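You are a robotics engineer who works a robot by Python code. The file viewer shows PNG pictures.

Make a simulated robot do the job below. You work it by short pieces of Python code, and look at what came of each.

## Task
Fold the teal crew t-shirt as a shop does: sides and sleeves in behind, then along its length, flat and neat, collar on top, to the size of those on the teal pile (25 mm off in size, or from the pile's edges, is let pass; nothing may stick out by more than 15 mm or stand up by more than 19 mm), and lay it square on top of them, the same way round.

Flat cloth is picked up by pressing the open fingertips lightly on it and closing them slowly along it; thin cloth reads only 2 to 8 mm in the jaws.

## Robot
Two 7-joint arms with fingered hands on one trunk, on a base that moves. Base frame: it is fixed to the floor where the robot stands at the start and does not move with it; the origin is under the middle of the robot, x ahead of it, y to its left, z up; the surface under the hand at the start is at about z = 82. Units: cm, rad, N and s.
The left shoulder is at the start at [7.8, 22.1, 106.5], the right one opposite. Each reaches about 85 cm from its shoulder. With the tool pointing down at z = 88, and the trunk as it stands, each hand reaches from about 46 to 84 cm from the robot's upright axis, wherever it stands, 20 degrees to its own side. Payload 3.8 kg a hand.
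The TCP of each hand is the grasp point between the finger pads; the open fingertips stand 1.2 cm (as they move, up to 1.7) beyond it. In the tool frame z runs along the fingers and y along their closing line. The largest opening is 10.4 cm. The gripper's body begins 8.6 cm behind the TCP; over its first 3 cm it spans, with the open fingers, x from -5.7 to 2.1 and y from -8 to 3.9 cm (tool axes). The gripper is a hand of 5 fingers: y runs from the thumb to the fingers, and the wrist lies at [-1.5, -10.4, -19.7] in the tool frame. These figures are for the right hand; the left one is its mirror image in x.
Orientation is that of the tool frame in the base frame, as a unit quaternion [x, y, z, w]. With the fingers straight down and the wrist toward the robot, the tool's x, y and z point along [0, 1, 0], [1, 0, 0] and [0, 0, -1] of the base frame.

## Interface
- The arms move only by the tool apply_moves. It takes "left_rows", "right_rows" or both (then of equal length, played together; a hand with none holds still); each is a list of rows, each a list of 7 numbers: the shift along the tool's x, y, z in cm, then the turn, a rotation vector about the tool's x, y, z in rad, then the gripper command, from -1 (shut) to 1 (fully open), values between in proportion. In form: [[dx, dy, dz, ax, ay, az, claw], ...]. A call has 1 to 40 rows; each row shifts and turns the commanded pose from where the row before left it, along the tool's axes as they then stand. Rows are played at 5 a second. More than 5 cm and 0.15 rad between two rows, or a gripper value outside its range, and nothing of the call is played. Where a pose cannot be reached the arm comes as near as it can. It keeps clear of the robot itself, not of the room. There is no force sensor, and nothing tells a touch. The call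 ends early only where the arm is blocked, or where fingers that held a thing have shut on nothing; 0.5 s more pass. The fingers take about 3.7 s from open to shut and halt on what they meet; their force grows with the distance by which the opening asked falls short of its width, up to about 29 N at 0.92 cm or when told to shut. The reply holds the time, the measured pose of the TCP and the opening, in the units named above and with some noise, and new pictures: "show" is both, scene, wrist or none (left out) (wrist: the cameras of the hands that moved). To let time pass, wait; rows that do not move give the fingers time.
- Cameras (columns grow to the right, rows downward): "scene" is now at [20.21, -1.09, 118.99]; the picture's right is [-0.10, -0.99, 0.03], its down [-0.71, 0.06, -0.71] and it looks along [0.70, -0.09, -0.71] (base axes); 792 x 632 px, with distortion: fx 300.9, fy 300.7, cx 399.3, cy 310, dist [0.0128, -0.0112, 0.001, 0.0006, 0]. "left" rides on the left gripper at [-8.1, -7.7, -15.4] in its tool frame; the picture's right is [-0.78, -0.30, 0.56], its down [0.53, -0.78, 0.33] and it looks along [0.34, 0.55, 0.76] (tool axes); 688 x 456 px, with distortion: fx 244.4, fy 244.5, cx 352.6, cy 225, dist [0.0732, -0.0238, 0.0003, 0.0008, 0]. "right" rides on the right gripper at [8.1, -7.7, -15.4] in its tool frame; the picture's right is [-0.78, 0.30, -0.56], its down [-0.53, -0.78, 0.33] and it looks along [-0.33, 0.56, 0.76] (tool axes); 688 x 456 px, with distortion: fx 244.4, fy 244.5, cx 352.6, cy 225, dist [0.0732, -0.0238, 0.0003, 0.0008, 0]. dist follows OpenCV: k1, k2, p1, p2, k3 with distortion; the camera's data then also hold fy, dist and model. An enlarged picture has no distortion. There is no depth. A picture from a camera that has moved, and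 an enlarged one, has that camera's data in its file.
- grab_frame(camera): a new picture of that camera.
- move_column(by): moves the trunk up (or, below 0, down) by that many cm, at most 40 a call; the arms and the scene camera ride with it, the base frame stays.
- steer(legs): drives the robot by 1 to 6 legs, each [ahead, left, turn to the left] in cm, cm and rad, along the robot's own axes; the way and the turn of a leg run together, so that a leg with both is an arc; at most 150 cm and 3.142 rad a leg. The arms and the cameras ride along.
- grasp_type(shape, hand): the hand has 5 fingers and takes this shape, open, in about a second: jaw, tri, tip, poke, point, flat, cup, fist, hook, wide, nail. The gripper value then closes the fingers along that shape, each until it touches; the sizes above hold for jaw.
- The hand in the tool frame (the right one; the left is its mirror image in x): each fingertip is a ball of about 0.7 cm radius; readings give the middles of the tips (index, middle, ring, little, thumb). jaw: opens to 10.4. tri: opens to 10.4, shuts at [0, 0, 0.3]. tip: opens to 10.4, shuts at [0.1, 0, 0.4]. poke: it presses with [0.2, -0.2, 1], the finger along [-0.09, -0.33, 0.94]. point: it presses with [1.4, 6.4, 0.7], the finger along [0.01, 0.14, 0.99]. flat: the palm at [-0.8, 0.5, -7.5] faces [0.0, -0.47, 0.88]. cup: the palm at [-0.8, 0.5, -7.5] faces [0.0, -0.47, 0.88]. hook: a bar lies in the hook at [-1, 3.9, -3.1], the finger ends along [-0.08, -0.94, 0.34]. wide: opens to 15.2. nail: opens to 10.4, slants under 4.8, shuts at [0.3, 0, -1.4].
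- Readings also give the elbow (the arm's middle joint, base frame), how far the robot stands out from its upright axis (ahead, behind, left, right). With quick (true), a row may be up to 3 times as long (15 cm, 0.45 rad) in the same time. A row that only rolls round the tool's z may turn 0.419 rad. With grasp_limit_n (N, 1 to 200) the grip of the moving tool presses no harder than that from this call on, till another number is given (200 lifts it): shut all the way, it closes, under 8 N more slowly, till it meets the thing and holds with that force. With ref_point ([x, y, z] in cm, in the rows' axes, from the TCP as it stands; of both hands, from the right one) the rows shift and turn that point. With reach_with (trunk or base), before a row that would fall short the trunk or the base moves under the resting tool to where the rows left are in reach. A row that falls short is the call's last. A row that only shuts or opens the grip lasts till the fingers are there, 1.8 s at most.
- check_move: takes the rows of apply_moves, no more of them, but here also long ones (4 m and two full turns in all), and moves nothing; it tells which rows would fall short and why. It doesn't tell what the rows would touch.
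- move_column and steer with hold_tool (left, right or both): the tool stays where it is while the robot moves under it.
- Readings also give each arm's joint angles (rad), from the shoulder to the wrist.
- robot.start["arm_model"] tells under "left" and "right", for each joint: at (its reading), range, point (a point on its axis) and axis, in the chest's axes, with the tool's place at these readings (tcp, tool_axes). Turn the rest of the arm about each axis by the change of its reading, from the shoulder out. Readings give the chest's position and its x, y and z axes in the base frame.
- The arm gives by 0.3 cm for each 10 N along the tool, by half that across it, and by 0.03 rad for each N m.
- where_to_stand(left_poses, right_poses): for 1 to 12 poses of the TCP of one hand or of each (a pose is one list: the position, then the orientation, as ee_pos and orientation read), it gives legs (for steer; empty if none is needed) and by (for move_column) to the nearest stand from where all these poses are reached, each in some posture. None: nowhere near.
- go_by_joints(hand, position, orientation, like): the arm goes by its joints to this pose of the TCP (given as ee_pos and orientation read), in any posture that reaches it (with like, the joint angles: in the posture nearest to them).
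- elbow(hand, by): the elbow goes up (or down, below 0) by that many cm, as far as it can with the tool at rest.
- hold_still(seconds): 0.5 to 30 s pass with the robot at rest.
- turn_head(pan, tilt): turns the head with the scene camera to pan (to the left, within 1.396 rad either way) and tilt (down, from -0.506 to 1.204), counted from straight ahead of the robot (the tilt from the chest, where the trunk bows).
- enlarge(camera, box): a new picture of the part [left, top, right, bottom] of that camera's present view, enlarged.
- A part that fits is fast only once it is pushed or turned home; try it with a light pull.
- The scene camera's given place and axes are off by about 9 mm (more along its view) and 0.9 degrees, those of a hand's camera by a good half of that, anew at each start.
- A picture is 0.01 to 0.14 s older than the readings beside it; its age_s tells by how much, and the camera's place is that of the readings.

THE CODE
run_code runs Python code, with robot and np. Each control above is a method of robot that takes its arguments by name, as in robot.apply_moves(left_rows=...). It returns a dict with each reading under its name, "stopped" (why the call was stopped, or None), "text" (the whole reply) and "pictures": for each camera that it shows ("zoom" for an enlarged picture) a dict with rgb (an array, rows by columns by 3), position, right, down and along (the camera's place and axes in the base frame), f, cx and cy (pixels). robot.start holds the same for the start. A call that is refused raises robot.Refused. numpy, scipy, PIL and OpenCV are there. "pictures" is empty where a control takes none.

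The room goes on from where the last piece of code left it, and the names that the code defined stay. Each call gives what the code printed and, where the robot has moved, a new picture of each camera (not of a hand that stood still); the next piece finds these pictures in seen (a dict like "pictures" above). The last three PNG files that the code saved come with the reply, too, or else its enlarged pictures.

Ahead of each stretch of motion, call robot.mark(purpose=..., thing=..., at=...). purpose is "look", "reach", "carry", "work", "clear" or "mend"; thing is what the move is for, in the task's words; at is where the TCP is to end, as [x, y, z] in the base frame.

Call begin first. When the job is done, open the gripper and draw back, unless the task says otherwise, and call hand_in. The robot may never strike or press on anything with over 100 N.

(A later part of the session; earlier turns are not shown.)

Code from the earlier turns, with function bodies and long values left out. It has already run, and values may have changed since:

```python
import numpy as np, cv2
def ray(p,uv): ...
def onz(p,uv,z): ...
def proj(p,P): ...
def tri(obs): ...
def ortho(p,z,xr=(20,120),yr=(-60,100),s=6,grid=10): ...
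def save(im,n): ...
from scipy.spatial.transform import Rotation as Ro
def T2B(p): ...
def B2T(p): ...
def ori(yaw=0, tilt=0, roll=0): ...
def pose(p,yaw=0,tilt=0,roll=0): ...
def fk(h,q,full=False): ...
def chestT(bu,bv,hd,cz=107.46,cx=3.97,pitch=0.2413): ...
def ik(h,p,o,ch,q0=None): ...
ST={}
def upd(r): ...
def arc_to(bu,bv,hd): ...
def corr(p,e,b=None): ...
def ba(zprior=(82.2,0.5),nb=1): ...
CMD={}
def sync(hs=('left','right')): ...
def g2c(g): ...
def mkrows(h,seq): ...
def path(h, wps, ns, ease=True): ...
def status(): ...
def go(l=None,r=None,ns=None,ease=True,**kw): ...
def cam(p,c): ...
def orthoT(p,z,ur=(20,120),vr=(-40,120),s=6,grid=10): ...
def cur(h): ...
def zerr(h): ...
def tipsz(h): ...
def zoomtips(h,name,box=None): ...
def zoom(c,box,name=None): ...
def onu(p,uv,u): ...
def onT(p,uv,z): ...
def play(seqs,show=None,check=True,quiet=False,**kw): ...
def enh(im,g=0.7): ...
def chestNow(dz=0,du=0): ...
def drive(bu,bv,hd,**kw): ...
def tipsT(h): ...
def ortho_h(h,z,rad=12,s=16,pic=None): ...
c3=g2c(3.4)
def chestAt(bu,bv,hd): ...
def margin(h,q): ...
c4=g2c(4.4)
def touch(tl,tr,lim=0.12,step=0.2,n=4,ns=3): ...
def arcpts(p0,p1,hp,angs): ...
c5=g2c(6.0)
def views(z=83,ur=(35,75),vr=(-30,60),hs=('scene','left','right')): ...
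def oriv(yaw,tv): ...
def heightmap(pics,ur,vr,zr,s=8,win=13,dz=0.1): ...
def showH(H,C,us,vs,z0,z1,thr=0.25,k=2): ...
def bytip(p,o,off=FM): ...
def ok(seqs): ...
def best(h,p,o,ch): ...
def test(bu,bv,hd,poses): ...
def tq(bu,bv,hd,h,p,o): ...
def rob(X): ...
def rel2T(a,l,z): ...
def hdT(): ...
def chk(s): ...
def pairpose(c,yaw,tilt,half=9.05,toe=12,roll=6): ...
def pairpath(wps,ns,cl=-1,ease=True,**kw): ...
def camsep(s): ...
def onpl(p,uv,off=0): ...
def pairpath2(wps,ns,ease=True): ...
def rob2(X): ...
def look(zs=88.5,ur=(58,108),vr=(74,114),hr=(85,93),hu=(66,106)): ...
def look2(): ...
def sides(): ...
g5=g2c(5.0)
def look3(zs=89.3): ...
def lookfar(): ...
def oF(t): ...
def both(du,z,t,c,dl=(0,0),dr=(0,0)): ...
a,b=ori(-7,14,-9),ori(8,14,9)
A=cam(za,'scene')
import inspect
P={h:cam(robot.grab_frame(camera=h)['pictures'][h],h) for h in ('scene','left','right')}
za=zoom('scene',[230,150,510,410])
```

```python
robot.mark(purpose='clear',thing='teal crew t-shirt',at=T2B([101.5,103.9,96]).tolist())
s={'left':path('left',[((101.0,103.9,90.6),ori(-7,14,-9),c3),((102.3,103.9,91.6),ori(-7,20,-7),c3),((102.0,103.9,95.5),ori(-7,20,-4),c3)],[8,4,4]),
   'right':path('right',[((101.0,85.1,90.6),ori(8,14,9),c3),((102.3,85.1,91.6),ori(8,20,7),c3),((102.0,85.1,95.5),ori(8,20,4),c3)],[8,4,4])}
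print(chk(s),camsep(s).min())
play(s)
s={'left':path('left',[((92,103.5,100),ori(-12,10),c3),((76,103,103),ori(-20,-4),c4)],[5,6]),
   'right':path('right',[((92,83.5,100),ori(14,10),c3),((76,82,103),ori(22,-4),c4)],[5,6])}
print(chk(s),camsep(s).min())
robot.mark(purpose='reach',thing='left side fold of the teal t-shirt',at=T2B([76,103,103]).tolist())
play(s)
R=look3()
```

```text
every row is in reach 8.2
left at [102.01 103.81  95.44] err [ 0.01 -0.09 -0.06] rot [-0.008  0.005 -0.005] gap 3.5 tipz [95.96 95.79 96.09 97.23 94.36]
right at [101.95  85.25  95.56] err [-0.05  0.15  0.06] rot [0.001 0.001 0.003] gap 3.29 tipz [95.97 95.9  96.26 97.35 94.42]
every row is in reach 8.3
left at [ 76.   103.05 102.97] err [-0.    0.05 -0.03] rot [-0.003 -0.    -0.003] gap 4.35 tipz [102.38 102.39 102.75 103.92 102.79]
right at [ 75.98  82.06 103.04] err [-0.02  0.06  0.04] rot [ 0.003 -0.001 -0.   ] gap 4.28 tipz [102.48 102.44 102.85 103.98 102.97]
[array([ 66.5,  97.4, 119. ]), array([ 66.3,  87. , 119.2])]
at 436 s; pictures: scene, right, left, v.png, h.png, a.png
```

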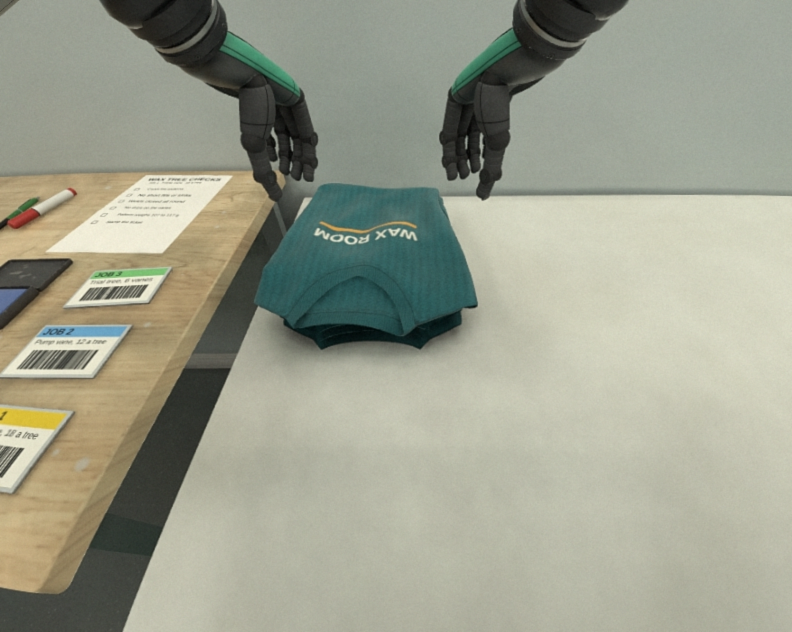

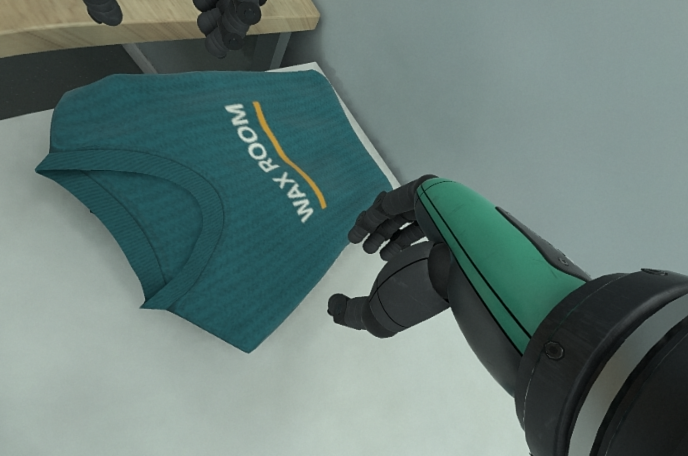

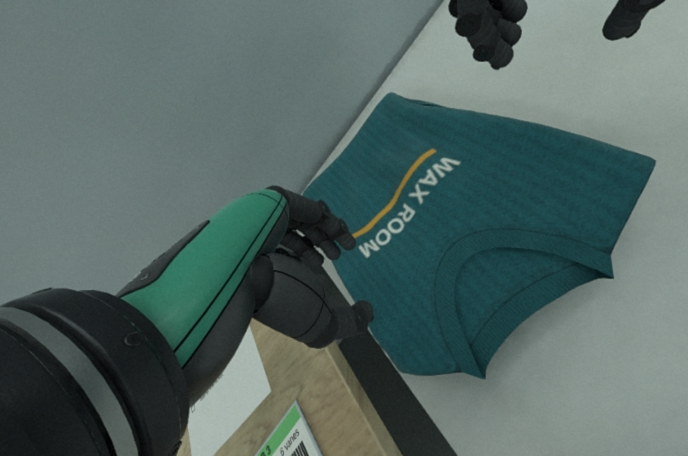

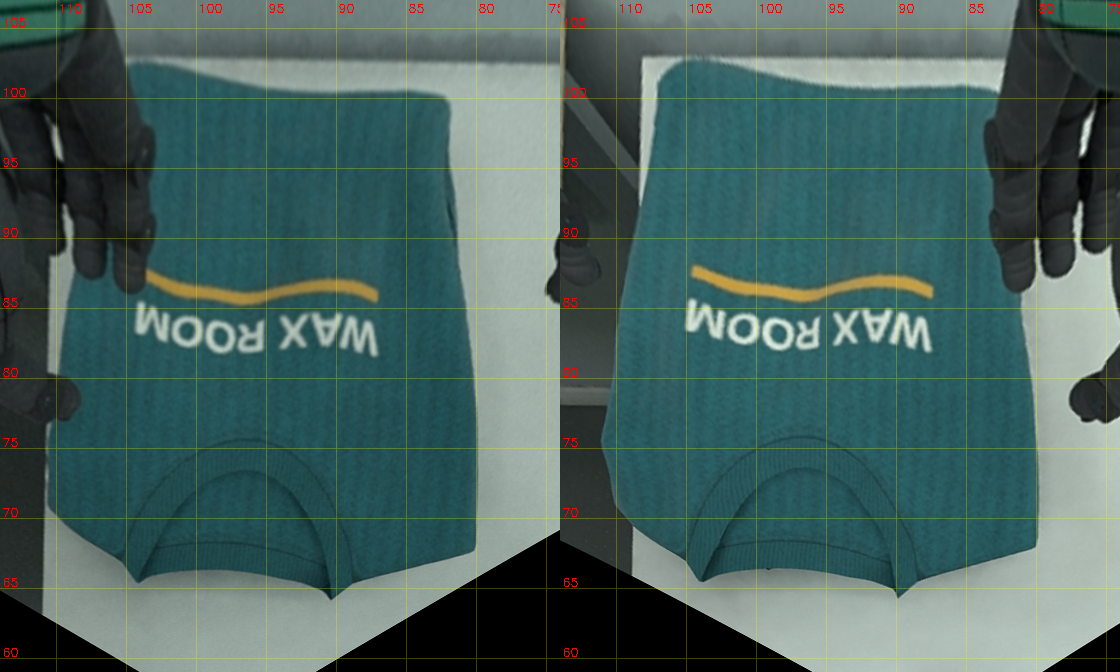

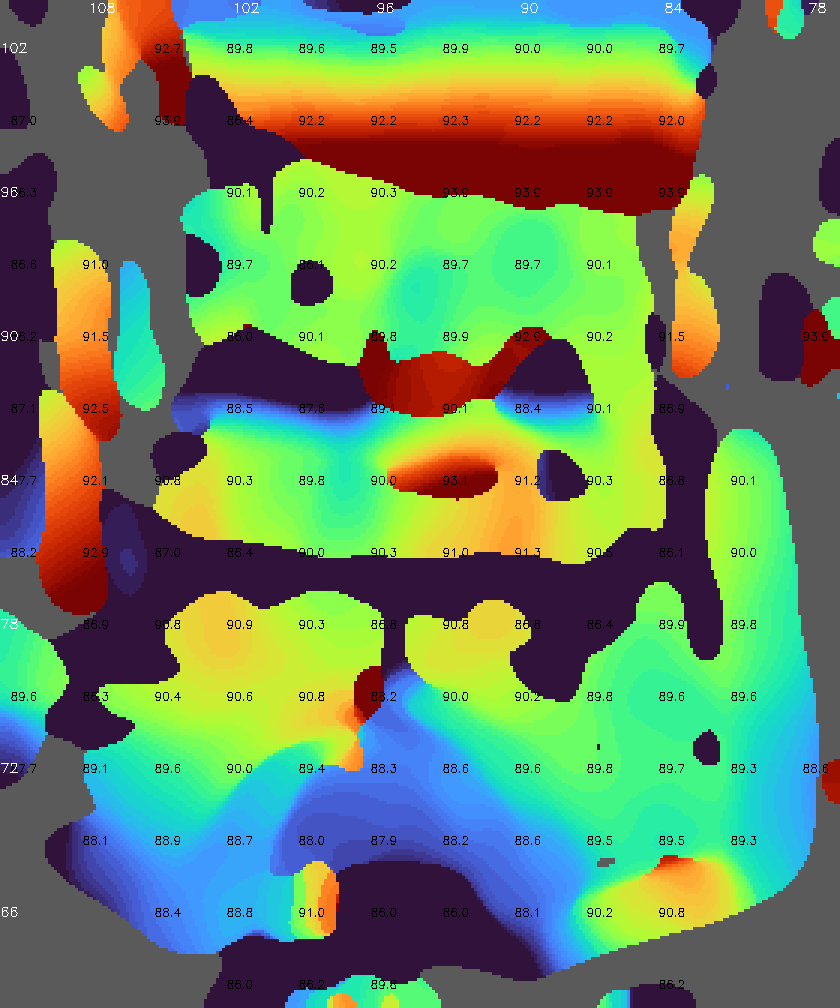

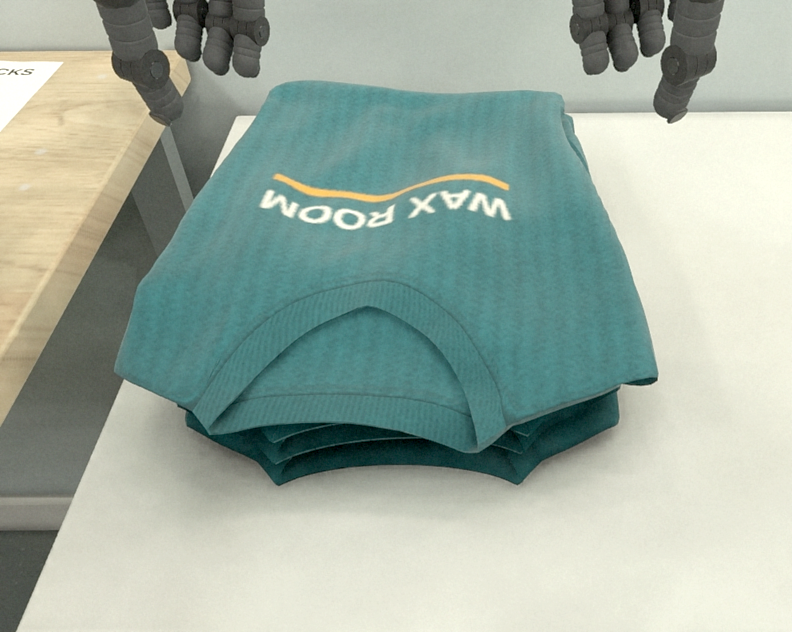

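```python
P=R[0]
zt=zoom('right',[300,160,520,370]);
zs_=zoom('scene',[380,280,500,360])
save(np.hstack([cv2.resize(enh(zt['rgb']),(660,630)),cv2.resize(enh(zs_['rgb']),(945,630))]),'b.png')
print(zt['rgb'].shape,zs_['rgb'].shape)
print({k:ST[k] for k in ST if k not in('pictures','text')})
```

```text
(452, 688, 3) (632, 792, 3)
{'stopped': None, 't': 435.7, 'left_ee_pos': [109.53, 66.31, 102.97], 'left_orientation': [0.915, 0.402, -0.015, -0.031], 'left_finger_gap': 4.35, 'left_shape': 'jaw', 'left_fingertips': [[-0.57, 2.94, 0.39], [1.11, 2.96, 0.37], [2.83, 3.04, 0.0], [4.34, 3.08, -1.18], [0.05, -3.0, 0.39]], 'left_joint angles': [1.953, 0.833, -1.253, 1.796, 1.426, -1.489, 0.614], 'left_elbow': [96.19, 102.9, 110.48], 'right_ee_pos': [101.52, 46.91, 103.04], 'right_orientation': [0.709, 0.704, -0.023, -0.025], 'right_finger_gap': 4.28, 'right_shape': 'jaw', 'right_fingertips': [[0.62, 2.83, 0.37], [-1.1, 2.88, 0.4], [-2.72, 2.9, -0.01], [-4.3, 3.11, -1.16], [0.0, -3.04, 0.28]], 'right_joint angles': [2.18, 0.726, -1.531, 1.752, 1.539, -1.34, 0.686], 'right_elbow': [65.82, 27.7, 115.2], 'trunk travel left (down, up)': [-15.3, 30.4], 'robot x, y, heading': [53.4, 75.79, -0.393], 'stands out': [63.0, 34.0, 49.0, 46.0], 'chest position': [56.91, 74.0, 107.48], 'chest axes': [[0.8968, -0.3723, -0.2391], [0.3834, 0.9236, 0.0], [0.2208, -0.0916, 0.971]], 'head pan, tilt': [0.002, 0.6], 'arm_model': {'left': {'at': [2.20365, 0.63303, -1.28666, 1.64253, 1.37951, -1.71391, 0.95906], 'range': [[-1.15192, 2.96706], [-0.40143, 2.56563], [-2.56563, 2.56563], [0.03491, 2.51327], [-2.86234, 2.86234], [-2.00713, 2.00713], [-3.00197, 3.00197]], 'point': [[3.96, 15.21, 0.02], [3.96, 22.11, 0.02], [9.66, 27.3, 4.2], [23.81, 37.1, 15.61], [28.35, 30.14, 22.66], [33.81, 11.98, 34.4], [38.06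, 11.96, 30.91]], 'axis': [[0.0, -1.0, 0.0], [-0.5916, 0.0, 0.8062], [-0.65, -0.5916, -0.477], [0.7016, -0.2261, -0.6757], [-0.2446, 0.8142, -0.5265], [-0.5237, -0.5679, -0.635], [-0.7728, 0.003, 0.6347]], 'slides': [False, False, False, False, False, False, False], 'tcp': [48.59, 10.44, 17.68], 'tool_axes': [[0.0072, 1.0, 0.0041], [0.9719, -0.008, 0.2352], [0.2352, 0.0023, -0.9719]]}, 'right': {'at': [2.59251, 1.14302, -1.51756, 2.05076, 1.70903, -1.70431, 0.91996], 'range': [[-1.15192, 2.96706], [-0.40143, 2.56563], [-2.56563, 2.56563], [0.03491, 2.51327], [-2.86234, 2.86234], [-2.00713, 2.00713], [-3.00197, 3.00197]], 'point': [[3.96, -15.2, 0.02], [3.96, -22.11, 0.02], [5.86, -30.08, 3.12], [11.55, -47.45, 12.73], [15.64, -41.01, 20.52], [21.89, -23.44, 32.76], [26.13, -23.44, 29.25]], 'axis': [[0.0, -1.0, 0.0], [0.8532, 0.0, -0.5216], [0.2163, -0.9099, 0.3539], [-0.8772, -0.022, 0.4796], [0.2803, 0.7876, 0.5488], [0.507, -0.6069, 0.6121], [0.7706, 0.0009, -0.6373]], 'slides': [False, False, False, False, False, False, False], 'tcp': [36.63, -21.92, 15.99], 'tool_axes': [[0.0001, 1.0, 0.0016], [0.9727, -0.0005, 0.2319], [0.2319, 0.0015, -0.9727]]}}, "left joints allow a turn about the tool's z of": [1.92, -2.269], "right joints allow a turn about the tool's z of": [2.269, -1.92], 'stopped in row 31 (right hand)': 'the arm was blocked; the commanded pose is now the measured one', 'cut short': 'leg 1'}
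at 436 s; pictures: b.png
```

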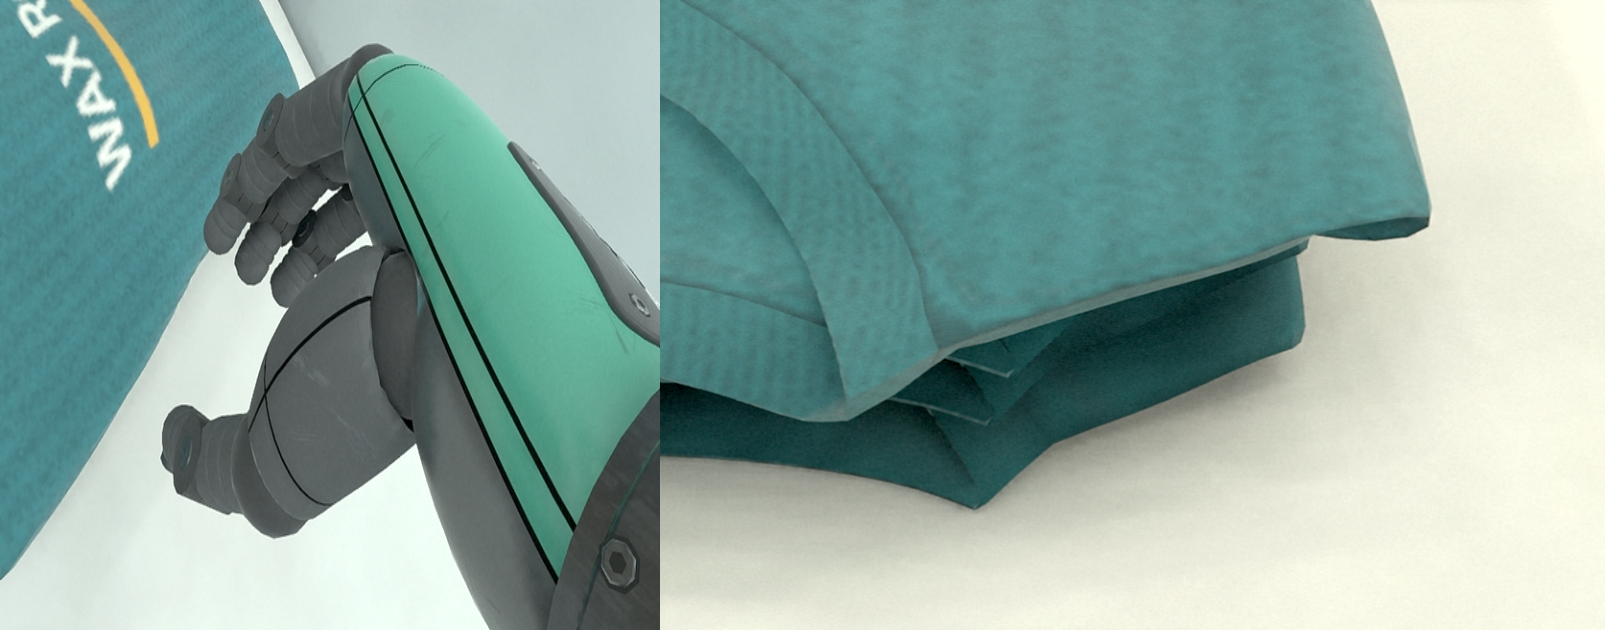

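```python
zc=cam(zt,'right');o=Ro.from_quat(ST['right_orientation']);p0=np.array(ST['right_ee_pos'])
def intool(uv,x):
    d=o.inv().apply(ray(zc,uv)[0]);c=o.inv().apply(zc['position']-p0);k=(x-c[0])/d[0];return (c+k*d).round(1)
for n,uv in [('ip',(180,452)),('mcp',(265,480)),('mcpout',(275,535)),('base',(380,330))]:
    uv=(uv[0]*688/660,uv[1]*452/630);print(n,[intool(uv,x) for x in (0,1)])
print(proj(zc,(p0+o.apply([0,-3.04,0.28]))[None])*[660/688,630/452])
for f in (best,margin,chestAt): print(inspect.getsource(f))
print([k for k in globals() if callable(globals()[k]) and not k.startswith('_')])
for yaw in (0,15,30):
  for t in (45,55):
    s={'right':path('right',[((68,80,98),ori(yaw,20),c4),((63,82,92),ori(yaw,t),c4),((72,83,90.5),ori(yaw,t),c4),((72,87,90.5),ori(yaw,t),c4)],[6,8,6,4])}
    print(yaw,t,chk(s))
```

```text
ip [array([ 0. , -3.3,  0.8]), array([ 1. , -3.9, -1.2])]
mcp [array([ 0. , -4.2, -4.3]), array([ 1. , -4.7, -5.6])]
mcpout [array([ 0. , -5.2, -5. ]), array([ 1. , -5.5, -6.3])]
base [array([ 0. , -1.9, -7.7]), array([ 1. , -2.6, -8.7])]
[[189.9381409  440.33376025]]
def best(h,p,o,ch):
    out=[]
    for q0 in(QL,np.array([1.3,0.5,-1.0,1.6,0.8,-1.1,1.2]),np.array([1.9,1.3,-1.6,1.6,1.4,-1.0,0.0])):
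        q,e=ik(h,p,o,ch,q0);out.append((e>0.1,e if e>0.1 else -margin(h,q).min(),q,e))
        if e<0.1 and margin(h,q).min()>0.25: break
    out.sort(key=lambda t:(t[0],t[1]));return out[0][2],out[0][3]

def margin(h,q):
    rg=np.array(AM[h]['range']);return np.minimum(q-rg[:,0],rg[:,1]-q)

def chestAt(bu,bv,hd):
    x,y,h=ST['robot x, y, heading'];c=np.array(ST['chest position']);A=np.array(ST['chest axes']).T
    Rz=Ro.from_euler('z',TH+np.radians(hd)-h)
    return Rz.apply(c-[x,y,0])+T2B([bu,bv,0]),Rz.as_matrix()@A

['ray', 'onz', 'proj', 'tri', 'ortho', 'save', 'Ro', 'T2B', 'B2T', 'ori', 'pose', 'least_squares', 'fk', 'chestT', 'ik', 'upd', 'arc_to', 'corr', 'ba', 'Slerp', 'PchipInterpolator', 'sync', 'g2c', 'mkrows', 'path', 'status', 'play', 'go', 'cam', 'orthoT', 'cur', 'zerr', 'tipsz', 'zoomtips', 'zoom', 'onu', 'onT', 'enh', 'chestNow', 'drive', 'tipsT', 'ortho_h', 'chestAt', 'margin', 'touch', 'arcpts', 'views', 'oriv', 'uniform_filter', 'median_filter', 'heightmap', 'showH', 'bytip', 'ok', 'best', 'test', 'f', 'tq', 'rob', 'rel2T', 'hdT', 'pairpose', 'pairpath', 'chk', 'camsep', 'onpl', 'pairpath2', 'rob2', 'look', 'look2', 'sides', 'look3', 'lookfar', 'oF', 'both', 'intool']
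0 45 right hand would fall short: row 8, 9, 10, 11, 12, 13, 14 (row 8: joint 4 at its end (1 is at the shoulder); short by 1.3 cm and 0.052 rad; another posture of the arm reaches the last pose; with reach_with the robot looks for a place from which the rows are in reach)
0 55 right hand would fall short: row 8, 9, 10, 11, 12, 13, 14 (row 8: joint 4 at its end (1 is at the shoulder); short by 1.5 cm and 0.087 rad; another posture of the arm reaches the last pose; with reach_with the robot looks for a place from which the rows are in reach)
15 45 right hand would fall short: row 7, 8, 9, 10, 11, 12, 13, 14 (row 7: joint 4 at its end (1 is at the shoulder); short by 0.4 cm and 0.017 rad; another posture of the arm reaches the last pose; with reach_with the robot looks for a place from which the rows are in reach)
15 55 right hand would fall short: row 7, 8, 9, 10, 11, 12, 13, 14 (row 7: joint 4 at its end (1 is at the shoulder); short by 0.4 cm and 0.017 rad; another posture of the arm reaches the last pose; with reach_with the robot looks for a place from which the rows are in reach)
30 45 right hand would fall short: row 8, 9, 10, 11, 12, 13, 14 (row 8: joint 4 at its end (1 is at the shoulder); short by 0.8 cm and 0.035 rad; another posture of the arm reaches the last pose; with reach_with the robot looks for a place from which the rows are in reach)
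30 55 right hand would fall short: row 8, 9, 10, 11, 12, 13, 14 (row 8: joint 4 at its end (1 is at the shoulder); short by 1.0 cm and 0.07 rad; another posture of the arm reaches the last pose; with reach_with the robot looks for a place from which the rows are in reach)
at 436 s; pictures: scene
```

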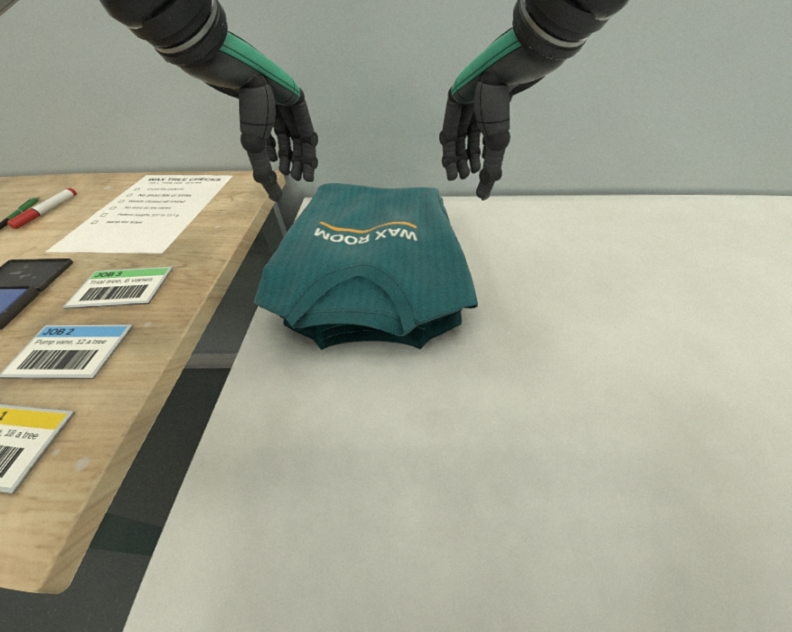

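```python
TT=np.array([0,-3.0,0.35])
def bythumb(p,o,gap=4.3): return np.array(p,float)-B2T(o.apply([0,-(gap/2+0.85),0.35]))
qn=np.array(ST['right_joint angles'])
for bu,bv in [(20.5,90.4),(12,90.4),(8,90.4),(4,90.4)]:
  ch=chestAt(bu,bv,0)
  for yaw,t in [(10,50),(25,50),(45,50),(25,60)]:
    out=[]
    q=qn
    for p in [(62,81,89.5),(70.5,82.5,88.3),(70.5,87,88.3)]:
        o=ori(yaw,t);q,e=ik('right',bythumb(p,o),o,ch,q)
        pts=[B2T(ch[0]+ch[1]@x) for x in fk('right',q,True)[2]]
        out.append((round(e,1),margin('right',q).min().round(2),pts[3].round(0).tolist(),pts[5].round(0).tolist()))
    print(bu,yaw,t,out[0],out[1][:2],out[2][:2],q.round(2))
```

```text
20.5 10 50 (np.float64(6.3), np.float64(0.05), [30.0, 52.0, 82.0], [44.0, 81.0, 90.0]) (np.float64(0.0), np.float64(0.07)) (np.float64(0.0), np.float64(0.14)) [ 0.55  0.55 -0.86  2.38 -0.57 -1.12  1.  ]
20.5 25 50 (np.float64(6.2), np.float64(0.05), [28.0, 44.0, 90.0], [49.0, 69.0, 90.0]) (np.float64(0.0), np.float64(0.08)) (np.float64(0.0), np.float64(0.12)) [ 0.63  0.79 -0.83  2.39 -0.3  -0.82  1.06]
20.5 45 50 (np.float64(2.6), np.float64(0.05), [30.0, 40.0, 98.0], [52.0, 64.0, 95.0]) (np.float64(0.0), np.float64(0.12)) (np.float64(0.0), np.float64(0.05)) [ 1.14  1.11 -1.25  2.29  2.81  0.35 -1.63]
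20.5 25 60 (np.float64(4.5), np.float64(0.05), [26.0, 44.0, 90.0], [46.0, 70.0, 88.0]) (np.float64(0.0), np.float64(0.11)) (np.float64(0.0), np.float64(0.15)) [ 0.54  0.82 -0.86  2.36 -0.72 -0.7   1.36]
12 10 50 (np.float64(0.5), np.float64(0.05), [35.0, 44.0, 99.0], [43.0, 76.0, 96.0]) (np.float64(0.0), np.float64(0.35)) (np.float64(0.0), np.float64(0.4)) [ 1.4   0.74 -1.5   2.11 -0.32 -1.19  1.58]
12 25 50 (np.float64(0.0), np.float64(0.06), [32.0, 41.0, 103.0], [44.0, 71.0, 97.0]) (np.float64(0.0), np.float64(0.38)) (np.float64(0.0), np.float64(0.41)) [ 1.56  0.88 -1.64  2.1  -0.34 -0.81  1.72]
12 45 50 (np.float64(0.0), np.float64(0.21), [26.0, 42.0, 94.0], [49.0, 66.0, 97.0]) (np.float64(0.0), np.float64(0.54)) (np.float64(0.0), np.float64(0.54)) [ 0.93  0.83 -0.87  1.97  0.62 -0.25  0.42]
12 25 60 (np.float64(0.0), np.float64(0.09), [32.0, 42.0, 103.0], [43.0, 71.0, 93.0]) (np.float64(0.0), np.float64(0.4)) (np.float64(0.0), np.float64(0.43)) [ 1.62  0.87 -1.82  2.09 -0.7  -0.92  2.02]
8 10 50 (np.float64(0.0), np.float64(0.16), [34.0, 45.0, 103.0], [42.0, 76.0, 97.0]) (np.float64(0.0), np.float64(0.49)) (np.float64(0.0), np.float64(0.55)) [ 1.64  0.69 -1.72  1.97 -0.25 -1.13  1.75]
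8 25 50 (np.float64(0.0), np.float64(0.19), [29.0, 42.0, 101.0], [44.0, 71.0, 97.0]) (np.float64(0.0), np.float64(0.53)) (np.float64(0.0), np.float64(0.56)) [ 1.48  0.82 -1.53  1.95 -0.32 -0.71  1.66]
8 45 50 (np.float64(0.0), np.float64(0.35), [25.0, 43.0, 95.0], [49.0, 66.0, 97.0]) (np.float64(0.0), np.float64(0.7)) (np.float64(0.0), np.float64(0.71)) [ 1.14  0.81 -1.07  1.81  0.63 -0.15  0.51]
8 25 60 (np.float64(0.0), np.float64(0.21), [30.0, 42.0, 102.0], [43.0, 71.0, 93.0]) (np.float64(0.0), np.float64(0.54)) (np.float64(0.0), np.float64(0.57)) [ 1.58  0.81 -1.75  1.94 -0.71 -0.82  2.05]
4 10 50 (np.float64(0.0), np.float64(0.3), [31.0, 46.0, 103.0], [42.0, 76.0, 97.0]) (np.float64(0.0), np.float64(0.65)) (np.float64(0.0), np.float64(0.7)) [ 1.62  0.64 -1.67  1.81 -0.24 -1.02  1.73]
4 25 50 (np.float64(0.0), np.float64(0.34), [26.0, 44.0, 99.0], [44.0, 71.0, 97.0]) (np.float64(0.0), np.float64(0.69)) (np.float64(0.0), np.float64(0.72)) [ 1.38  0.73 -1.37  1.79 -0.27 -0.59  1.53]
4 45 50 (np.float64(0.0), np.float64(0.5), [24.0, 44.0, 96.0], [49.0, 66.0, 97.0]) (np.float64(0.0), np.float64(0.88)) (np.float64(0.0), np.float64(0.89)) [ 1.34  0.76 -1.26  1.63  0.71 -0.05  0.52]
4 25 60 (np.float64(0.0), np.float64(0.35), [27.0, 43.0, 102.0], [43.0, 71.0, 93.0]) (np.float64(0.0), np.float64(0.7)) (np.float64(0.0), np.float64(0.73)) [ 1.54  0.75 -1.66  1.78 -0.73 -0.72  2.07]
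at 436 s; pictures: none, as the robot has not moved
```

```python
o1=ori(15,52)
tp=bythumb((63.0,81.3,88.8),o1)
robot.mark(purpose='mend',thing='right side flap of the teal t-shirt (too far out)',at=T2B(tp).tolist())
drive(9.0,90.4,0)
s={'right':path('right',[((63.5,81.5,97),ori(18,28),c4),(tp,o1,c4)],[6,7])}
print(chk(s));play(s)
print(tipsT('right').round(1),B2T(ST['right_elbow']))
zr=zoom('right',[150,120,450,340]);save(enh(zr['rgb']),'b.png')
za=zoom('scene',[330,180,510,324]);save(enh(za['rgb']),'a.png')
```

```text
base [ 9.32 90.24] -0.35 None
left at [ 64.96 103.14 102.76] err [ 0.08  0.54 -0.24] rot [-0.001  0.004  0.001] gap 4.35 tipz [102.16 102.17 102.53 103.7  102.59]
right at [ 64.97  82.16 102.78] err [ 0.18  0.56 -0.22] rot [0.005 0.003 0.005] gap 4.28 tipz [102.21 102.17 102.57 103.69 102.72]
every row is in reach
left at [ 64.67 103.15 102.91] err [-0.2   0.55 -0.09] rot [-0.004  0.001  0.001] gap 4.35 tipz [102.32 102.33 102.69 103.85 102.73]
right at [64.5  82.26 91.31] err [-0.02  0.55 -0.07] rot [0.005 0.001 0.006] gap 4.28 tipz [93.32 93.33 93.59 94.45 88.74]
[[66.3 83.4 93.3]
 [66.8 81.7 93.3]
 [66.9 80.1 93.6]
 [66.6 78.4 94.5]
 [62.9 81.8 88.7]] [ 33.81531015  44.41748866 102.41      ]
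at 441 s; pictures: scene, right, left, b.png, a.png
```

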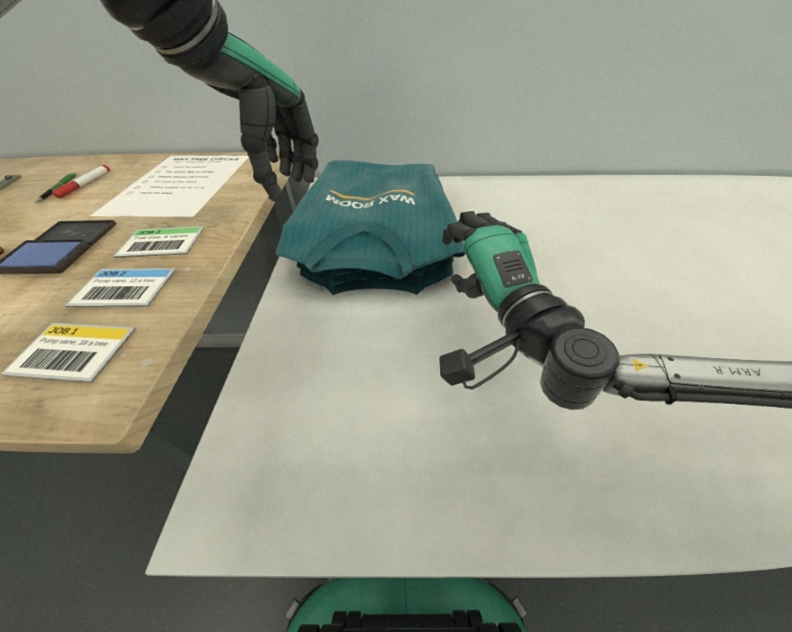

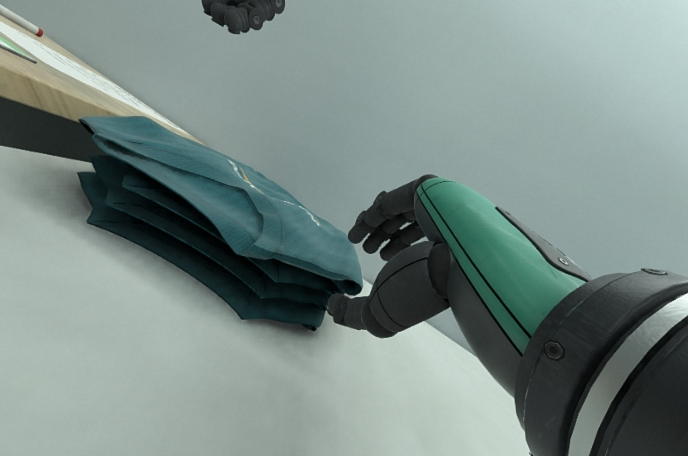

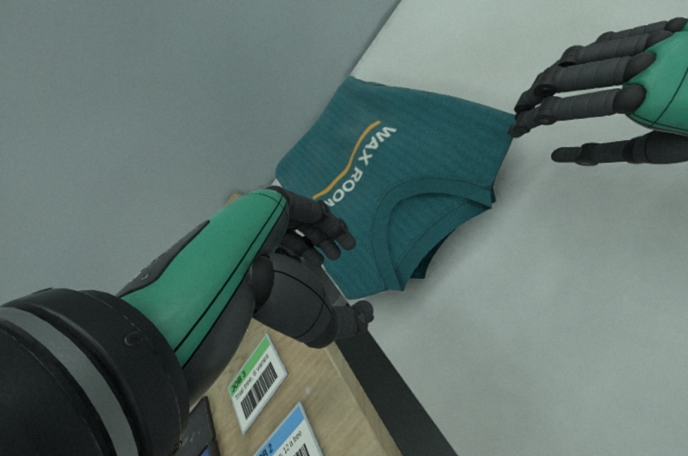

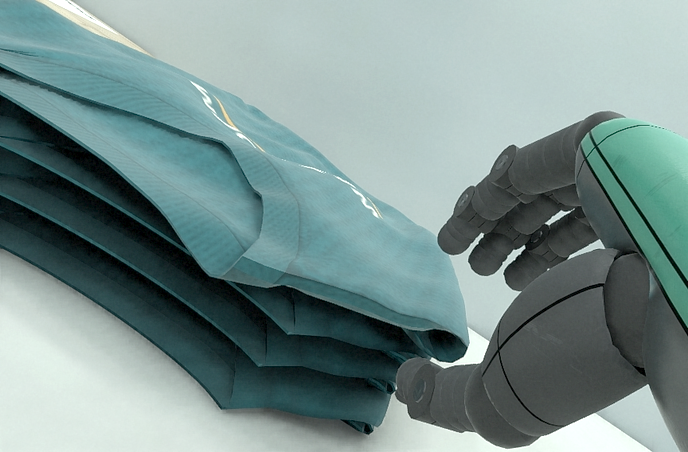

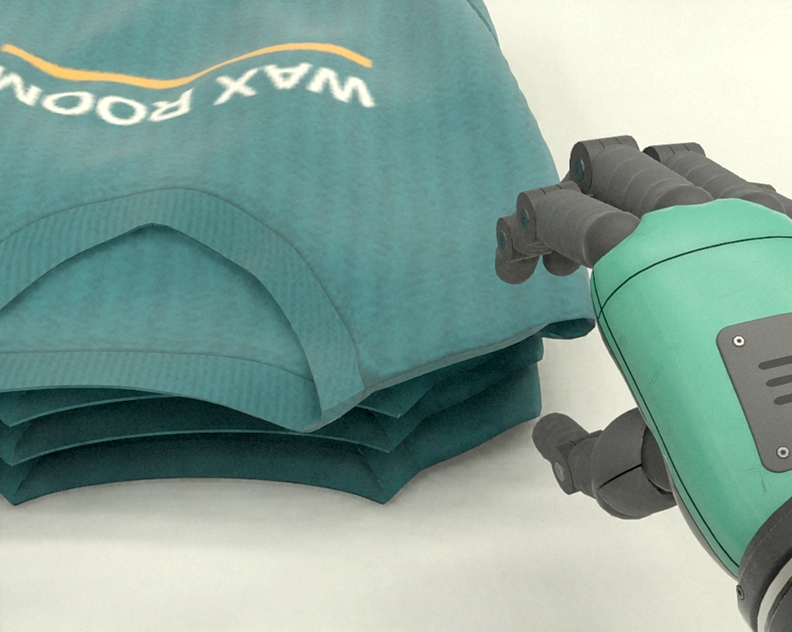

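```python
zr=zoom('right',[290,245,380,305]);zs_=zoom('scene',[400,235,470,291]);zl=zoom('left',[450,90,570,170])
save(enh(zr['rgb']),'b.png');save(enh(zs_['rgb']),'a.png');save(enh(zl['rgb']),'c.png')
zr=cam(zr,'right');zs_=cam(zs_,'scene');zl=cam(zl,'left')
print([B2T(p['position']).round(1) for p in (zr,zs_,zl)])
```

```text
[array([45.6, 85.7, 94.4]), array([ 29.4,  90.8, 118.7]), array([ 55.1,  97.5, 119. ])]
at 441 s; pictures: b.png, a.png, c.png
```

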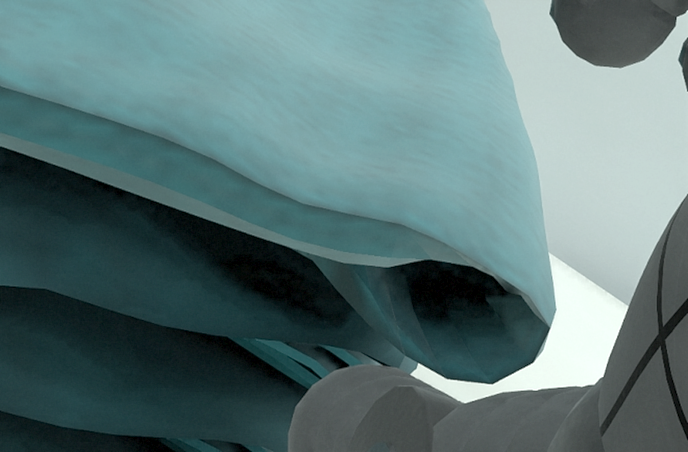

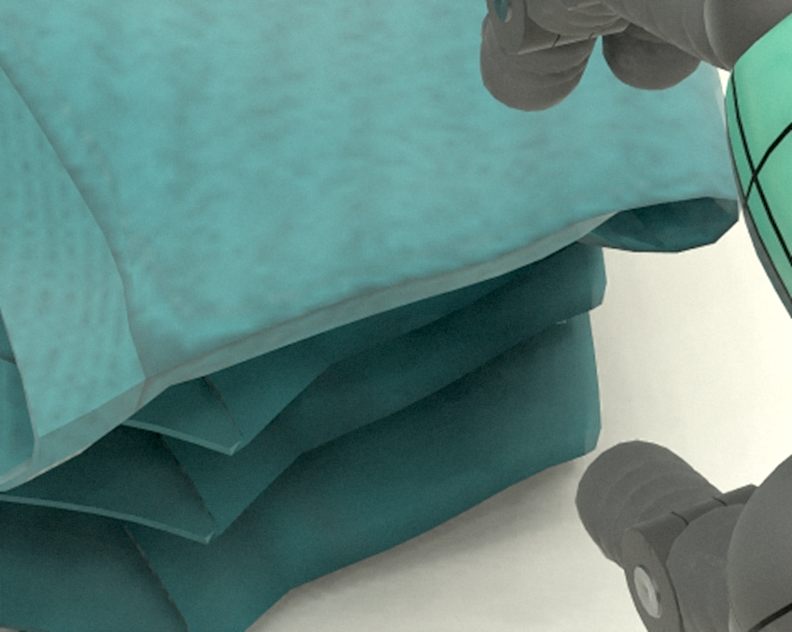

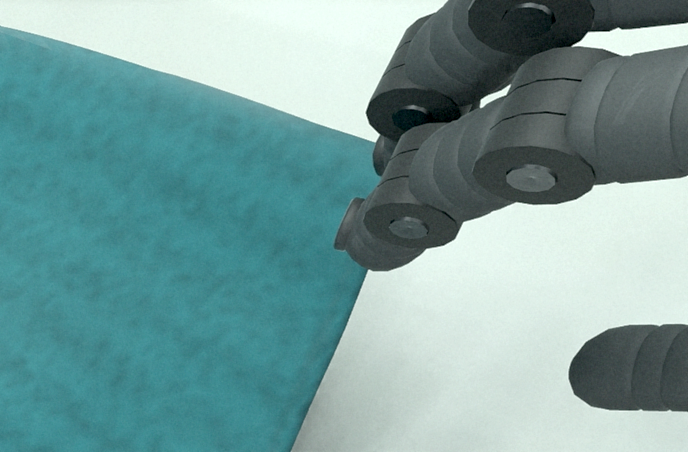

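```python
for n,a,b in [('outer',(552,322),(737,208)),('bottom',(492,382),(712,243)),('bottom2',(450,379),(670,252)),('top',(432,260),(620,213)),('top2',(388,267),(578,242)),('top3',(470,267),(665,200))]:
    X,e=tri([(zr,a),(zs_,b)]);print(n,B2T(X).round(2),e)
tp_=T2B(tipsT('right'))
print(proj(zr,tp_).round(0),proj(zs_,tp_).round(0),proj(zl,tp_).round(0))
for uv in [(415,365),(370,335),(310,255)]: print(uv,[onT(zr,uv,z).round(1) for z in (87.3,87.6,88)])
zr2=cam(zoom('right',[150,120,450,340]),'right');za2=cam(zoom('scene',[330,180,510,324]),'scene')
for n,a,b in [('necktipR',(213,276),(313,431)),('pile1 tip',(288,334),(399,417)),('pile2 tip',(258,366),(390,451)),('pile3 tip',(221,409),(383,504))]:
    X,e=tri([(zr2,a),(za2,b)]);print(n,B2T(X).round(2),e)
```

```text
outer [67.38 80.11 89.58] [np.float64(0.02), np.float64(0.02)]
bottom [68.16 80.13 88.36] [np.float64(0.01), np.float64(0.01)]
bottom2 [68.36 80.59 88.05] [np.float64(0.07), np.float64(0.07)]
top [67.61 81.68 89.34] [np.float64(0.03), np.float64(0.03)]
top2 [67.38 82.18 89.02] [np.float64(0.05), np.float64(0.05)]
top3 [67.66 81.16 89.52] [np.float64(0.11), np.float64(0.11)]
[[514. -77.]
 [629.  -2.]
 [755.  57.]
 [925.  86.]
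 [393. 446.]] [[541.  28.]
 [663.   3.]
 [792. -22.]
 [945. -67.]
 [649. 471.]] [[366. 204.]
 [404. 118.]
 [462.  28.]
 [556. -89.]
 [603. 340.]]
(415, 365) [array([[70.6, 80.5, 87.3]]), array([[69.6, 80.7, 87.6]]), array([[68.2, 81. , 88. ]])]
(370, 335) [array([[70.6, 81.3, 87.3]]), array([[69.6, 81.5, 87.6]]), array([[68.2, 81.7, 88. ]])]
(310, 255) [array([[72.3, 82.4, 87.3]]), array([[71.2, 82.5, 87.6]]), array([[69.7, 82.7, 88. ]])]
necktipR [64.64 90.2  87.02] [np.float64(0.0), np.float64(0.0)]
pile1 tip [66.62 86.89 85.93] [np.float64(0.07), np.float64(0.07)]
pile2 tip [66.82 87.15 84.01] [np.float64(0.05), np.float64(0.05)]
pile3 tip [65.8  87.36 82.2 ] [np.float64(0.1), np.float64(0.1)]
at 441 s; pictures: 745_zoom.png, 746_zoom.png
```

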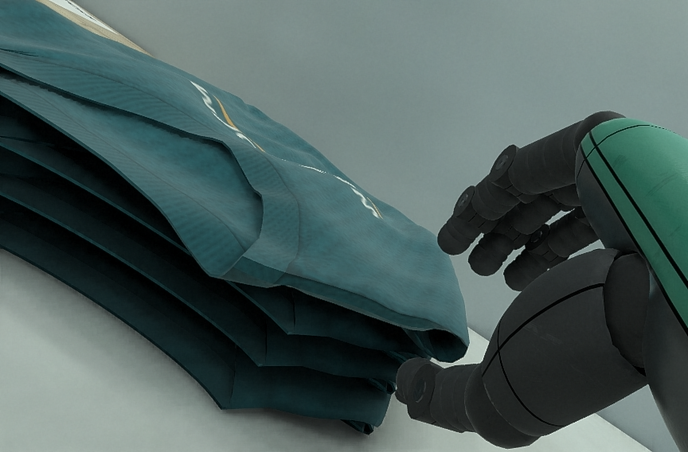

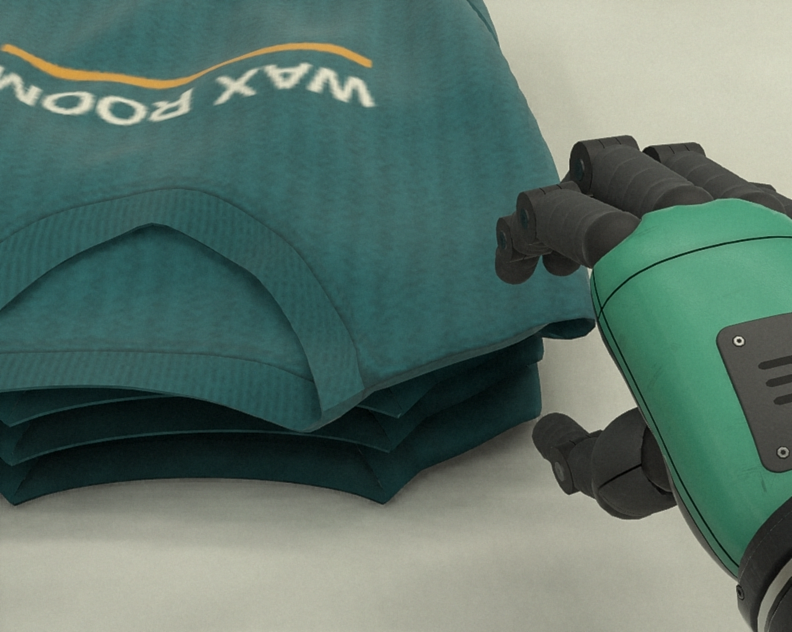

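```python
robot.mark(purpose='mend',thing='teal t-shirt: hold the neck, thumb into the right side fold',at=T2B([71,96.8,88.4]).tolist())
r=upd(robot.grasp_type(shape='poke',hand='left'));print(r['text'][:600])
for h in('left','right'):
    CMD[h]['p']=np.array(ST[h+'_ee_pos'],float);CMD[h]['o']=Ro.from_quat(ST[h+'_orientation'])
print(ST['left_fingertips'],CMD['left']['c'])
oL=ori(-50,15);PK=np.array([-0.2,-0.2,1.0])
def bypoke(p,o): return np.array(p,float)-B2T(o.apply(PK))
o2=ori(12,62)
s={'left':path('left',[(bypoke((70,98,95),oL),ori(-45,12),None),(bypoke((71.2,97.0,89.0),oL),oL,None)],[6,5]),
   'right':path('right',[(bythumb((64.5,81.7,88.2),o2),ori(13,59),c4),(bythumb((66.6,81.9,88.15),o2),o2,c4)],[6,5])}
print(chk(s),camsep(s).min())
```

```text
t: 442.3
left_ee_pos: [99.09, 70.73, 102.91]
left_orientation: [0.915, 0.402, -0.015, -0.031]
left_finger_gap: 0.0
left_shape: poke
left_fingertips: [[-0.19, 0.22, 0.36], [0.84, -0.45, -4.24], [2.49, -0.92, -4.88], [3.77, -0.83, -5.57], [-1.33, 0.11, -3.65]]
left_joint angles: [1.951, 0.831, -1.253, 1.794, 1.424, -1.487, 0.613]
left_elbow: [85.71, 107.3, 110.49]
right_ee_pos: [90.97, 51.5, 91.32]
right_orientation: [0.674, 0.594, 0.292, 0.327]
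right_finger_gap: 4.28
right_shape: jaw
right_fingertips: [[0.62, 2.83, 0.37], [-1.1, 2.88, 0.4], [-2.72, 2.9, -0.01], [-4.3, 3.11, -1.16], [0.0, -3.04,
[[-0.19, 0.22, 0.36], [0.84, -0.45, -4.24], [2.49, -0.92, -4.88], [3.77, -0.83, -5.57], [-1.33, 0.11, -3.65]] -0.15384615384615385
every row is in reach 20.2
at 442 s; pictures: scene, left
```

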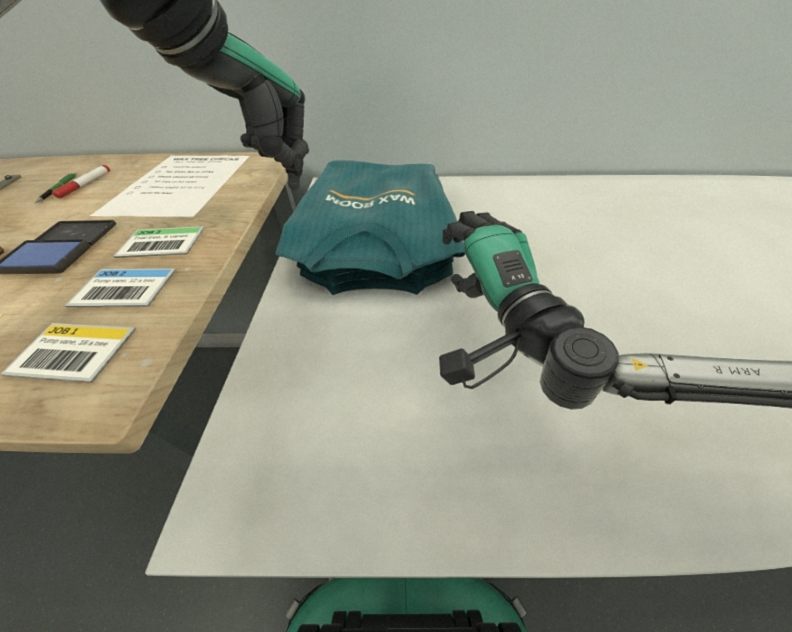

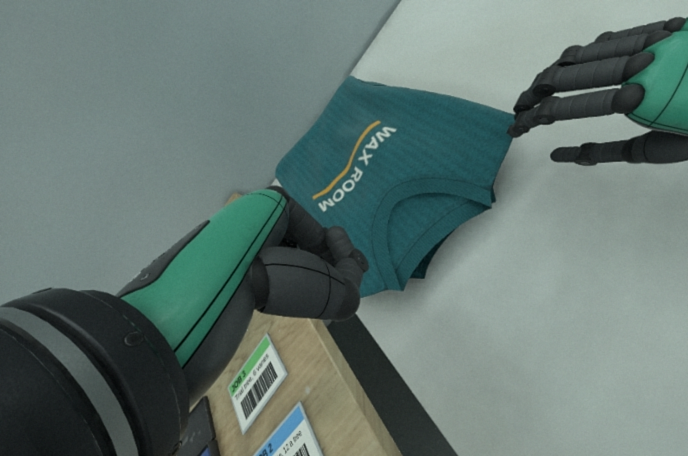

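```python
CMD['left']['c']=1.0
s={'left':path('left',[(bypoke((70,98,95),oL),ori(-45,12),None),(bypoke((71.2,97.0,88.2),oL),oL,None)],[6,6]),
   'right':path('right',[(bythumb((64.5,81.7,88.2),o2),ori(13,59),c4),(bythumb((66.3,81.8,88.15),o2),o2,c4)],[6,6])}
play(s)
print(tipsT('right').round(2)[4],tipsT('left').round(2)[0])
def lk():
    zr=zoom('right',[240,215,420,335]);save(enh(zr['rgb']),'b.png')
    za=zoom('scene',[320,190,490,326]);save(enh(za['rgb']),'a.png')
    zl=zoom('left',[330,60,688,420]);save(enh(zl['rgb']),'c.png')
    return cam(zr,'right'),cam(za,'scene'),cam(zl,'left')
zr,za,zl=lk()
```

```text
left at [71.34 97.17 89.21] err [ 0.02 -0.01 -0.01] rot [0.002 0.001 0.003] gap 0.0 tipz [88.96 93.66 94.52 94.97 93.06]
right at [67.32 82.   90.94] err [-0.05 -0.03 -0.02] rot [-0.004  0.003 -0.003] gap 4.28 tipz [93.26 93.29 93.51 94.24 88.13]
[66.16 81.75 88.13] [71.19 97.02 88.96]
at 445 s; pictures: scene, right, left, b.png, a.png, c.png
```

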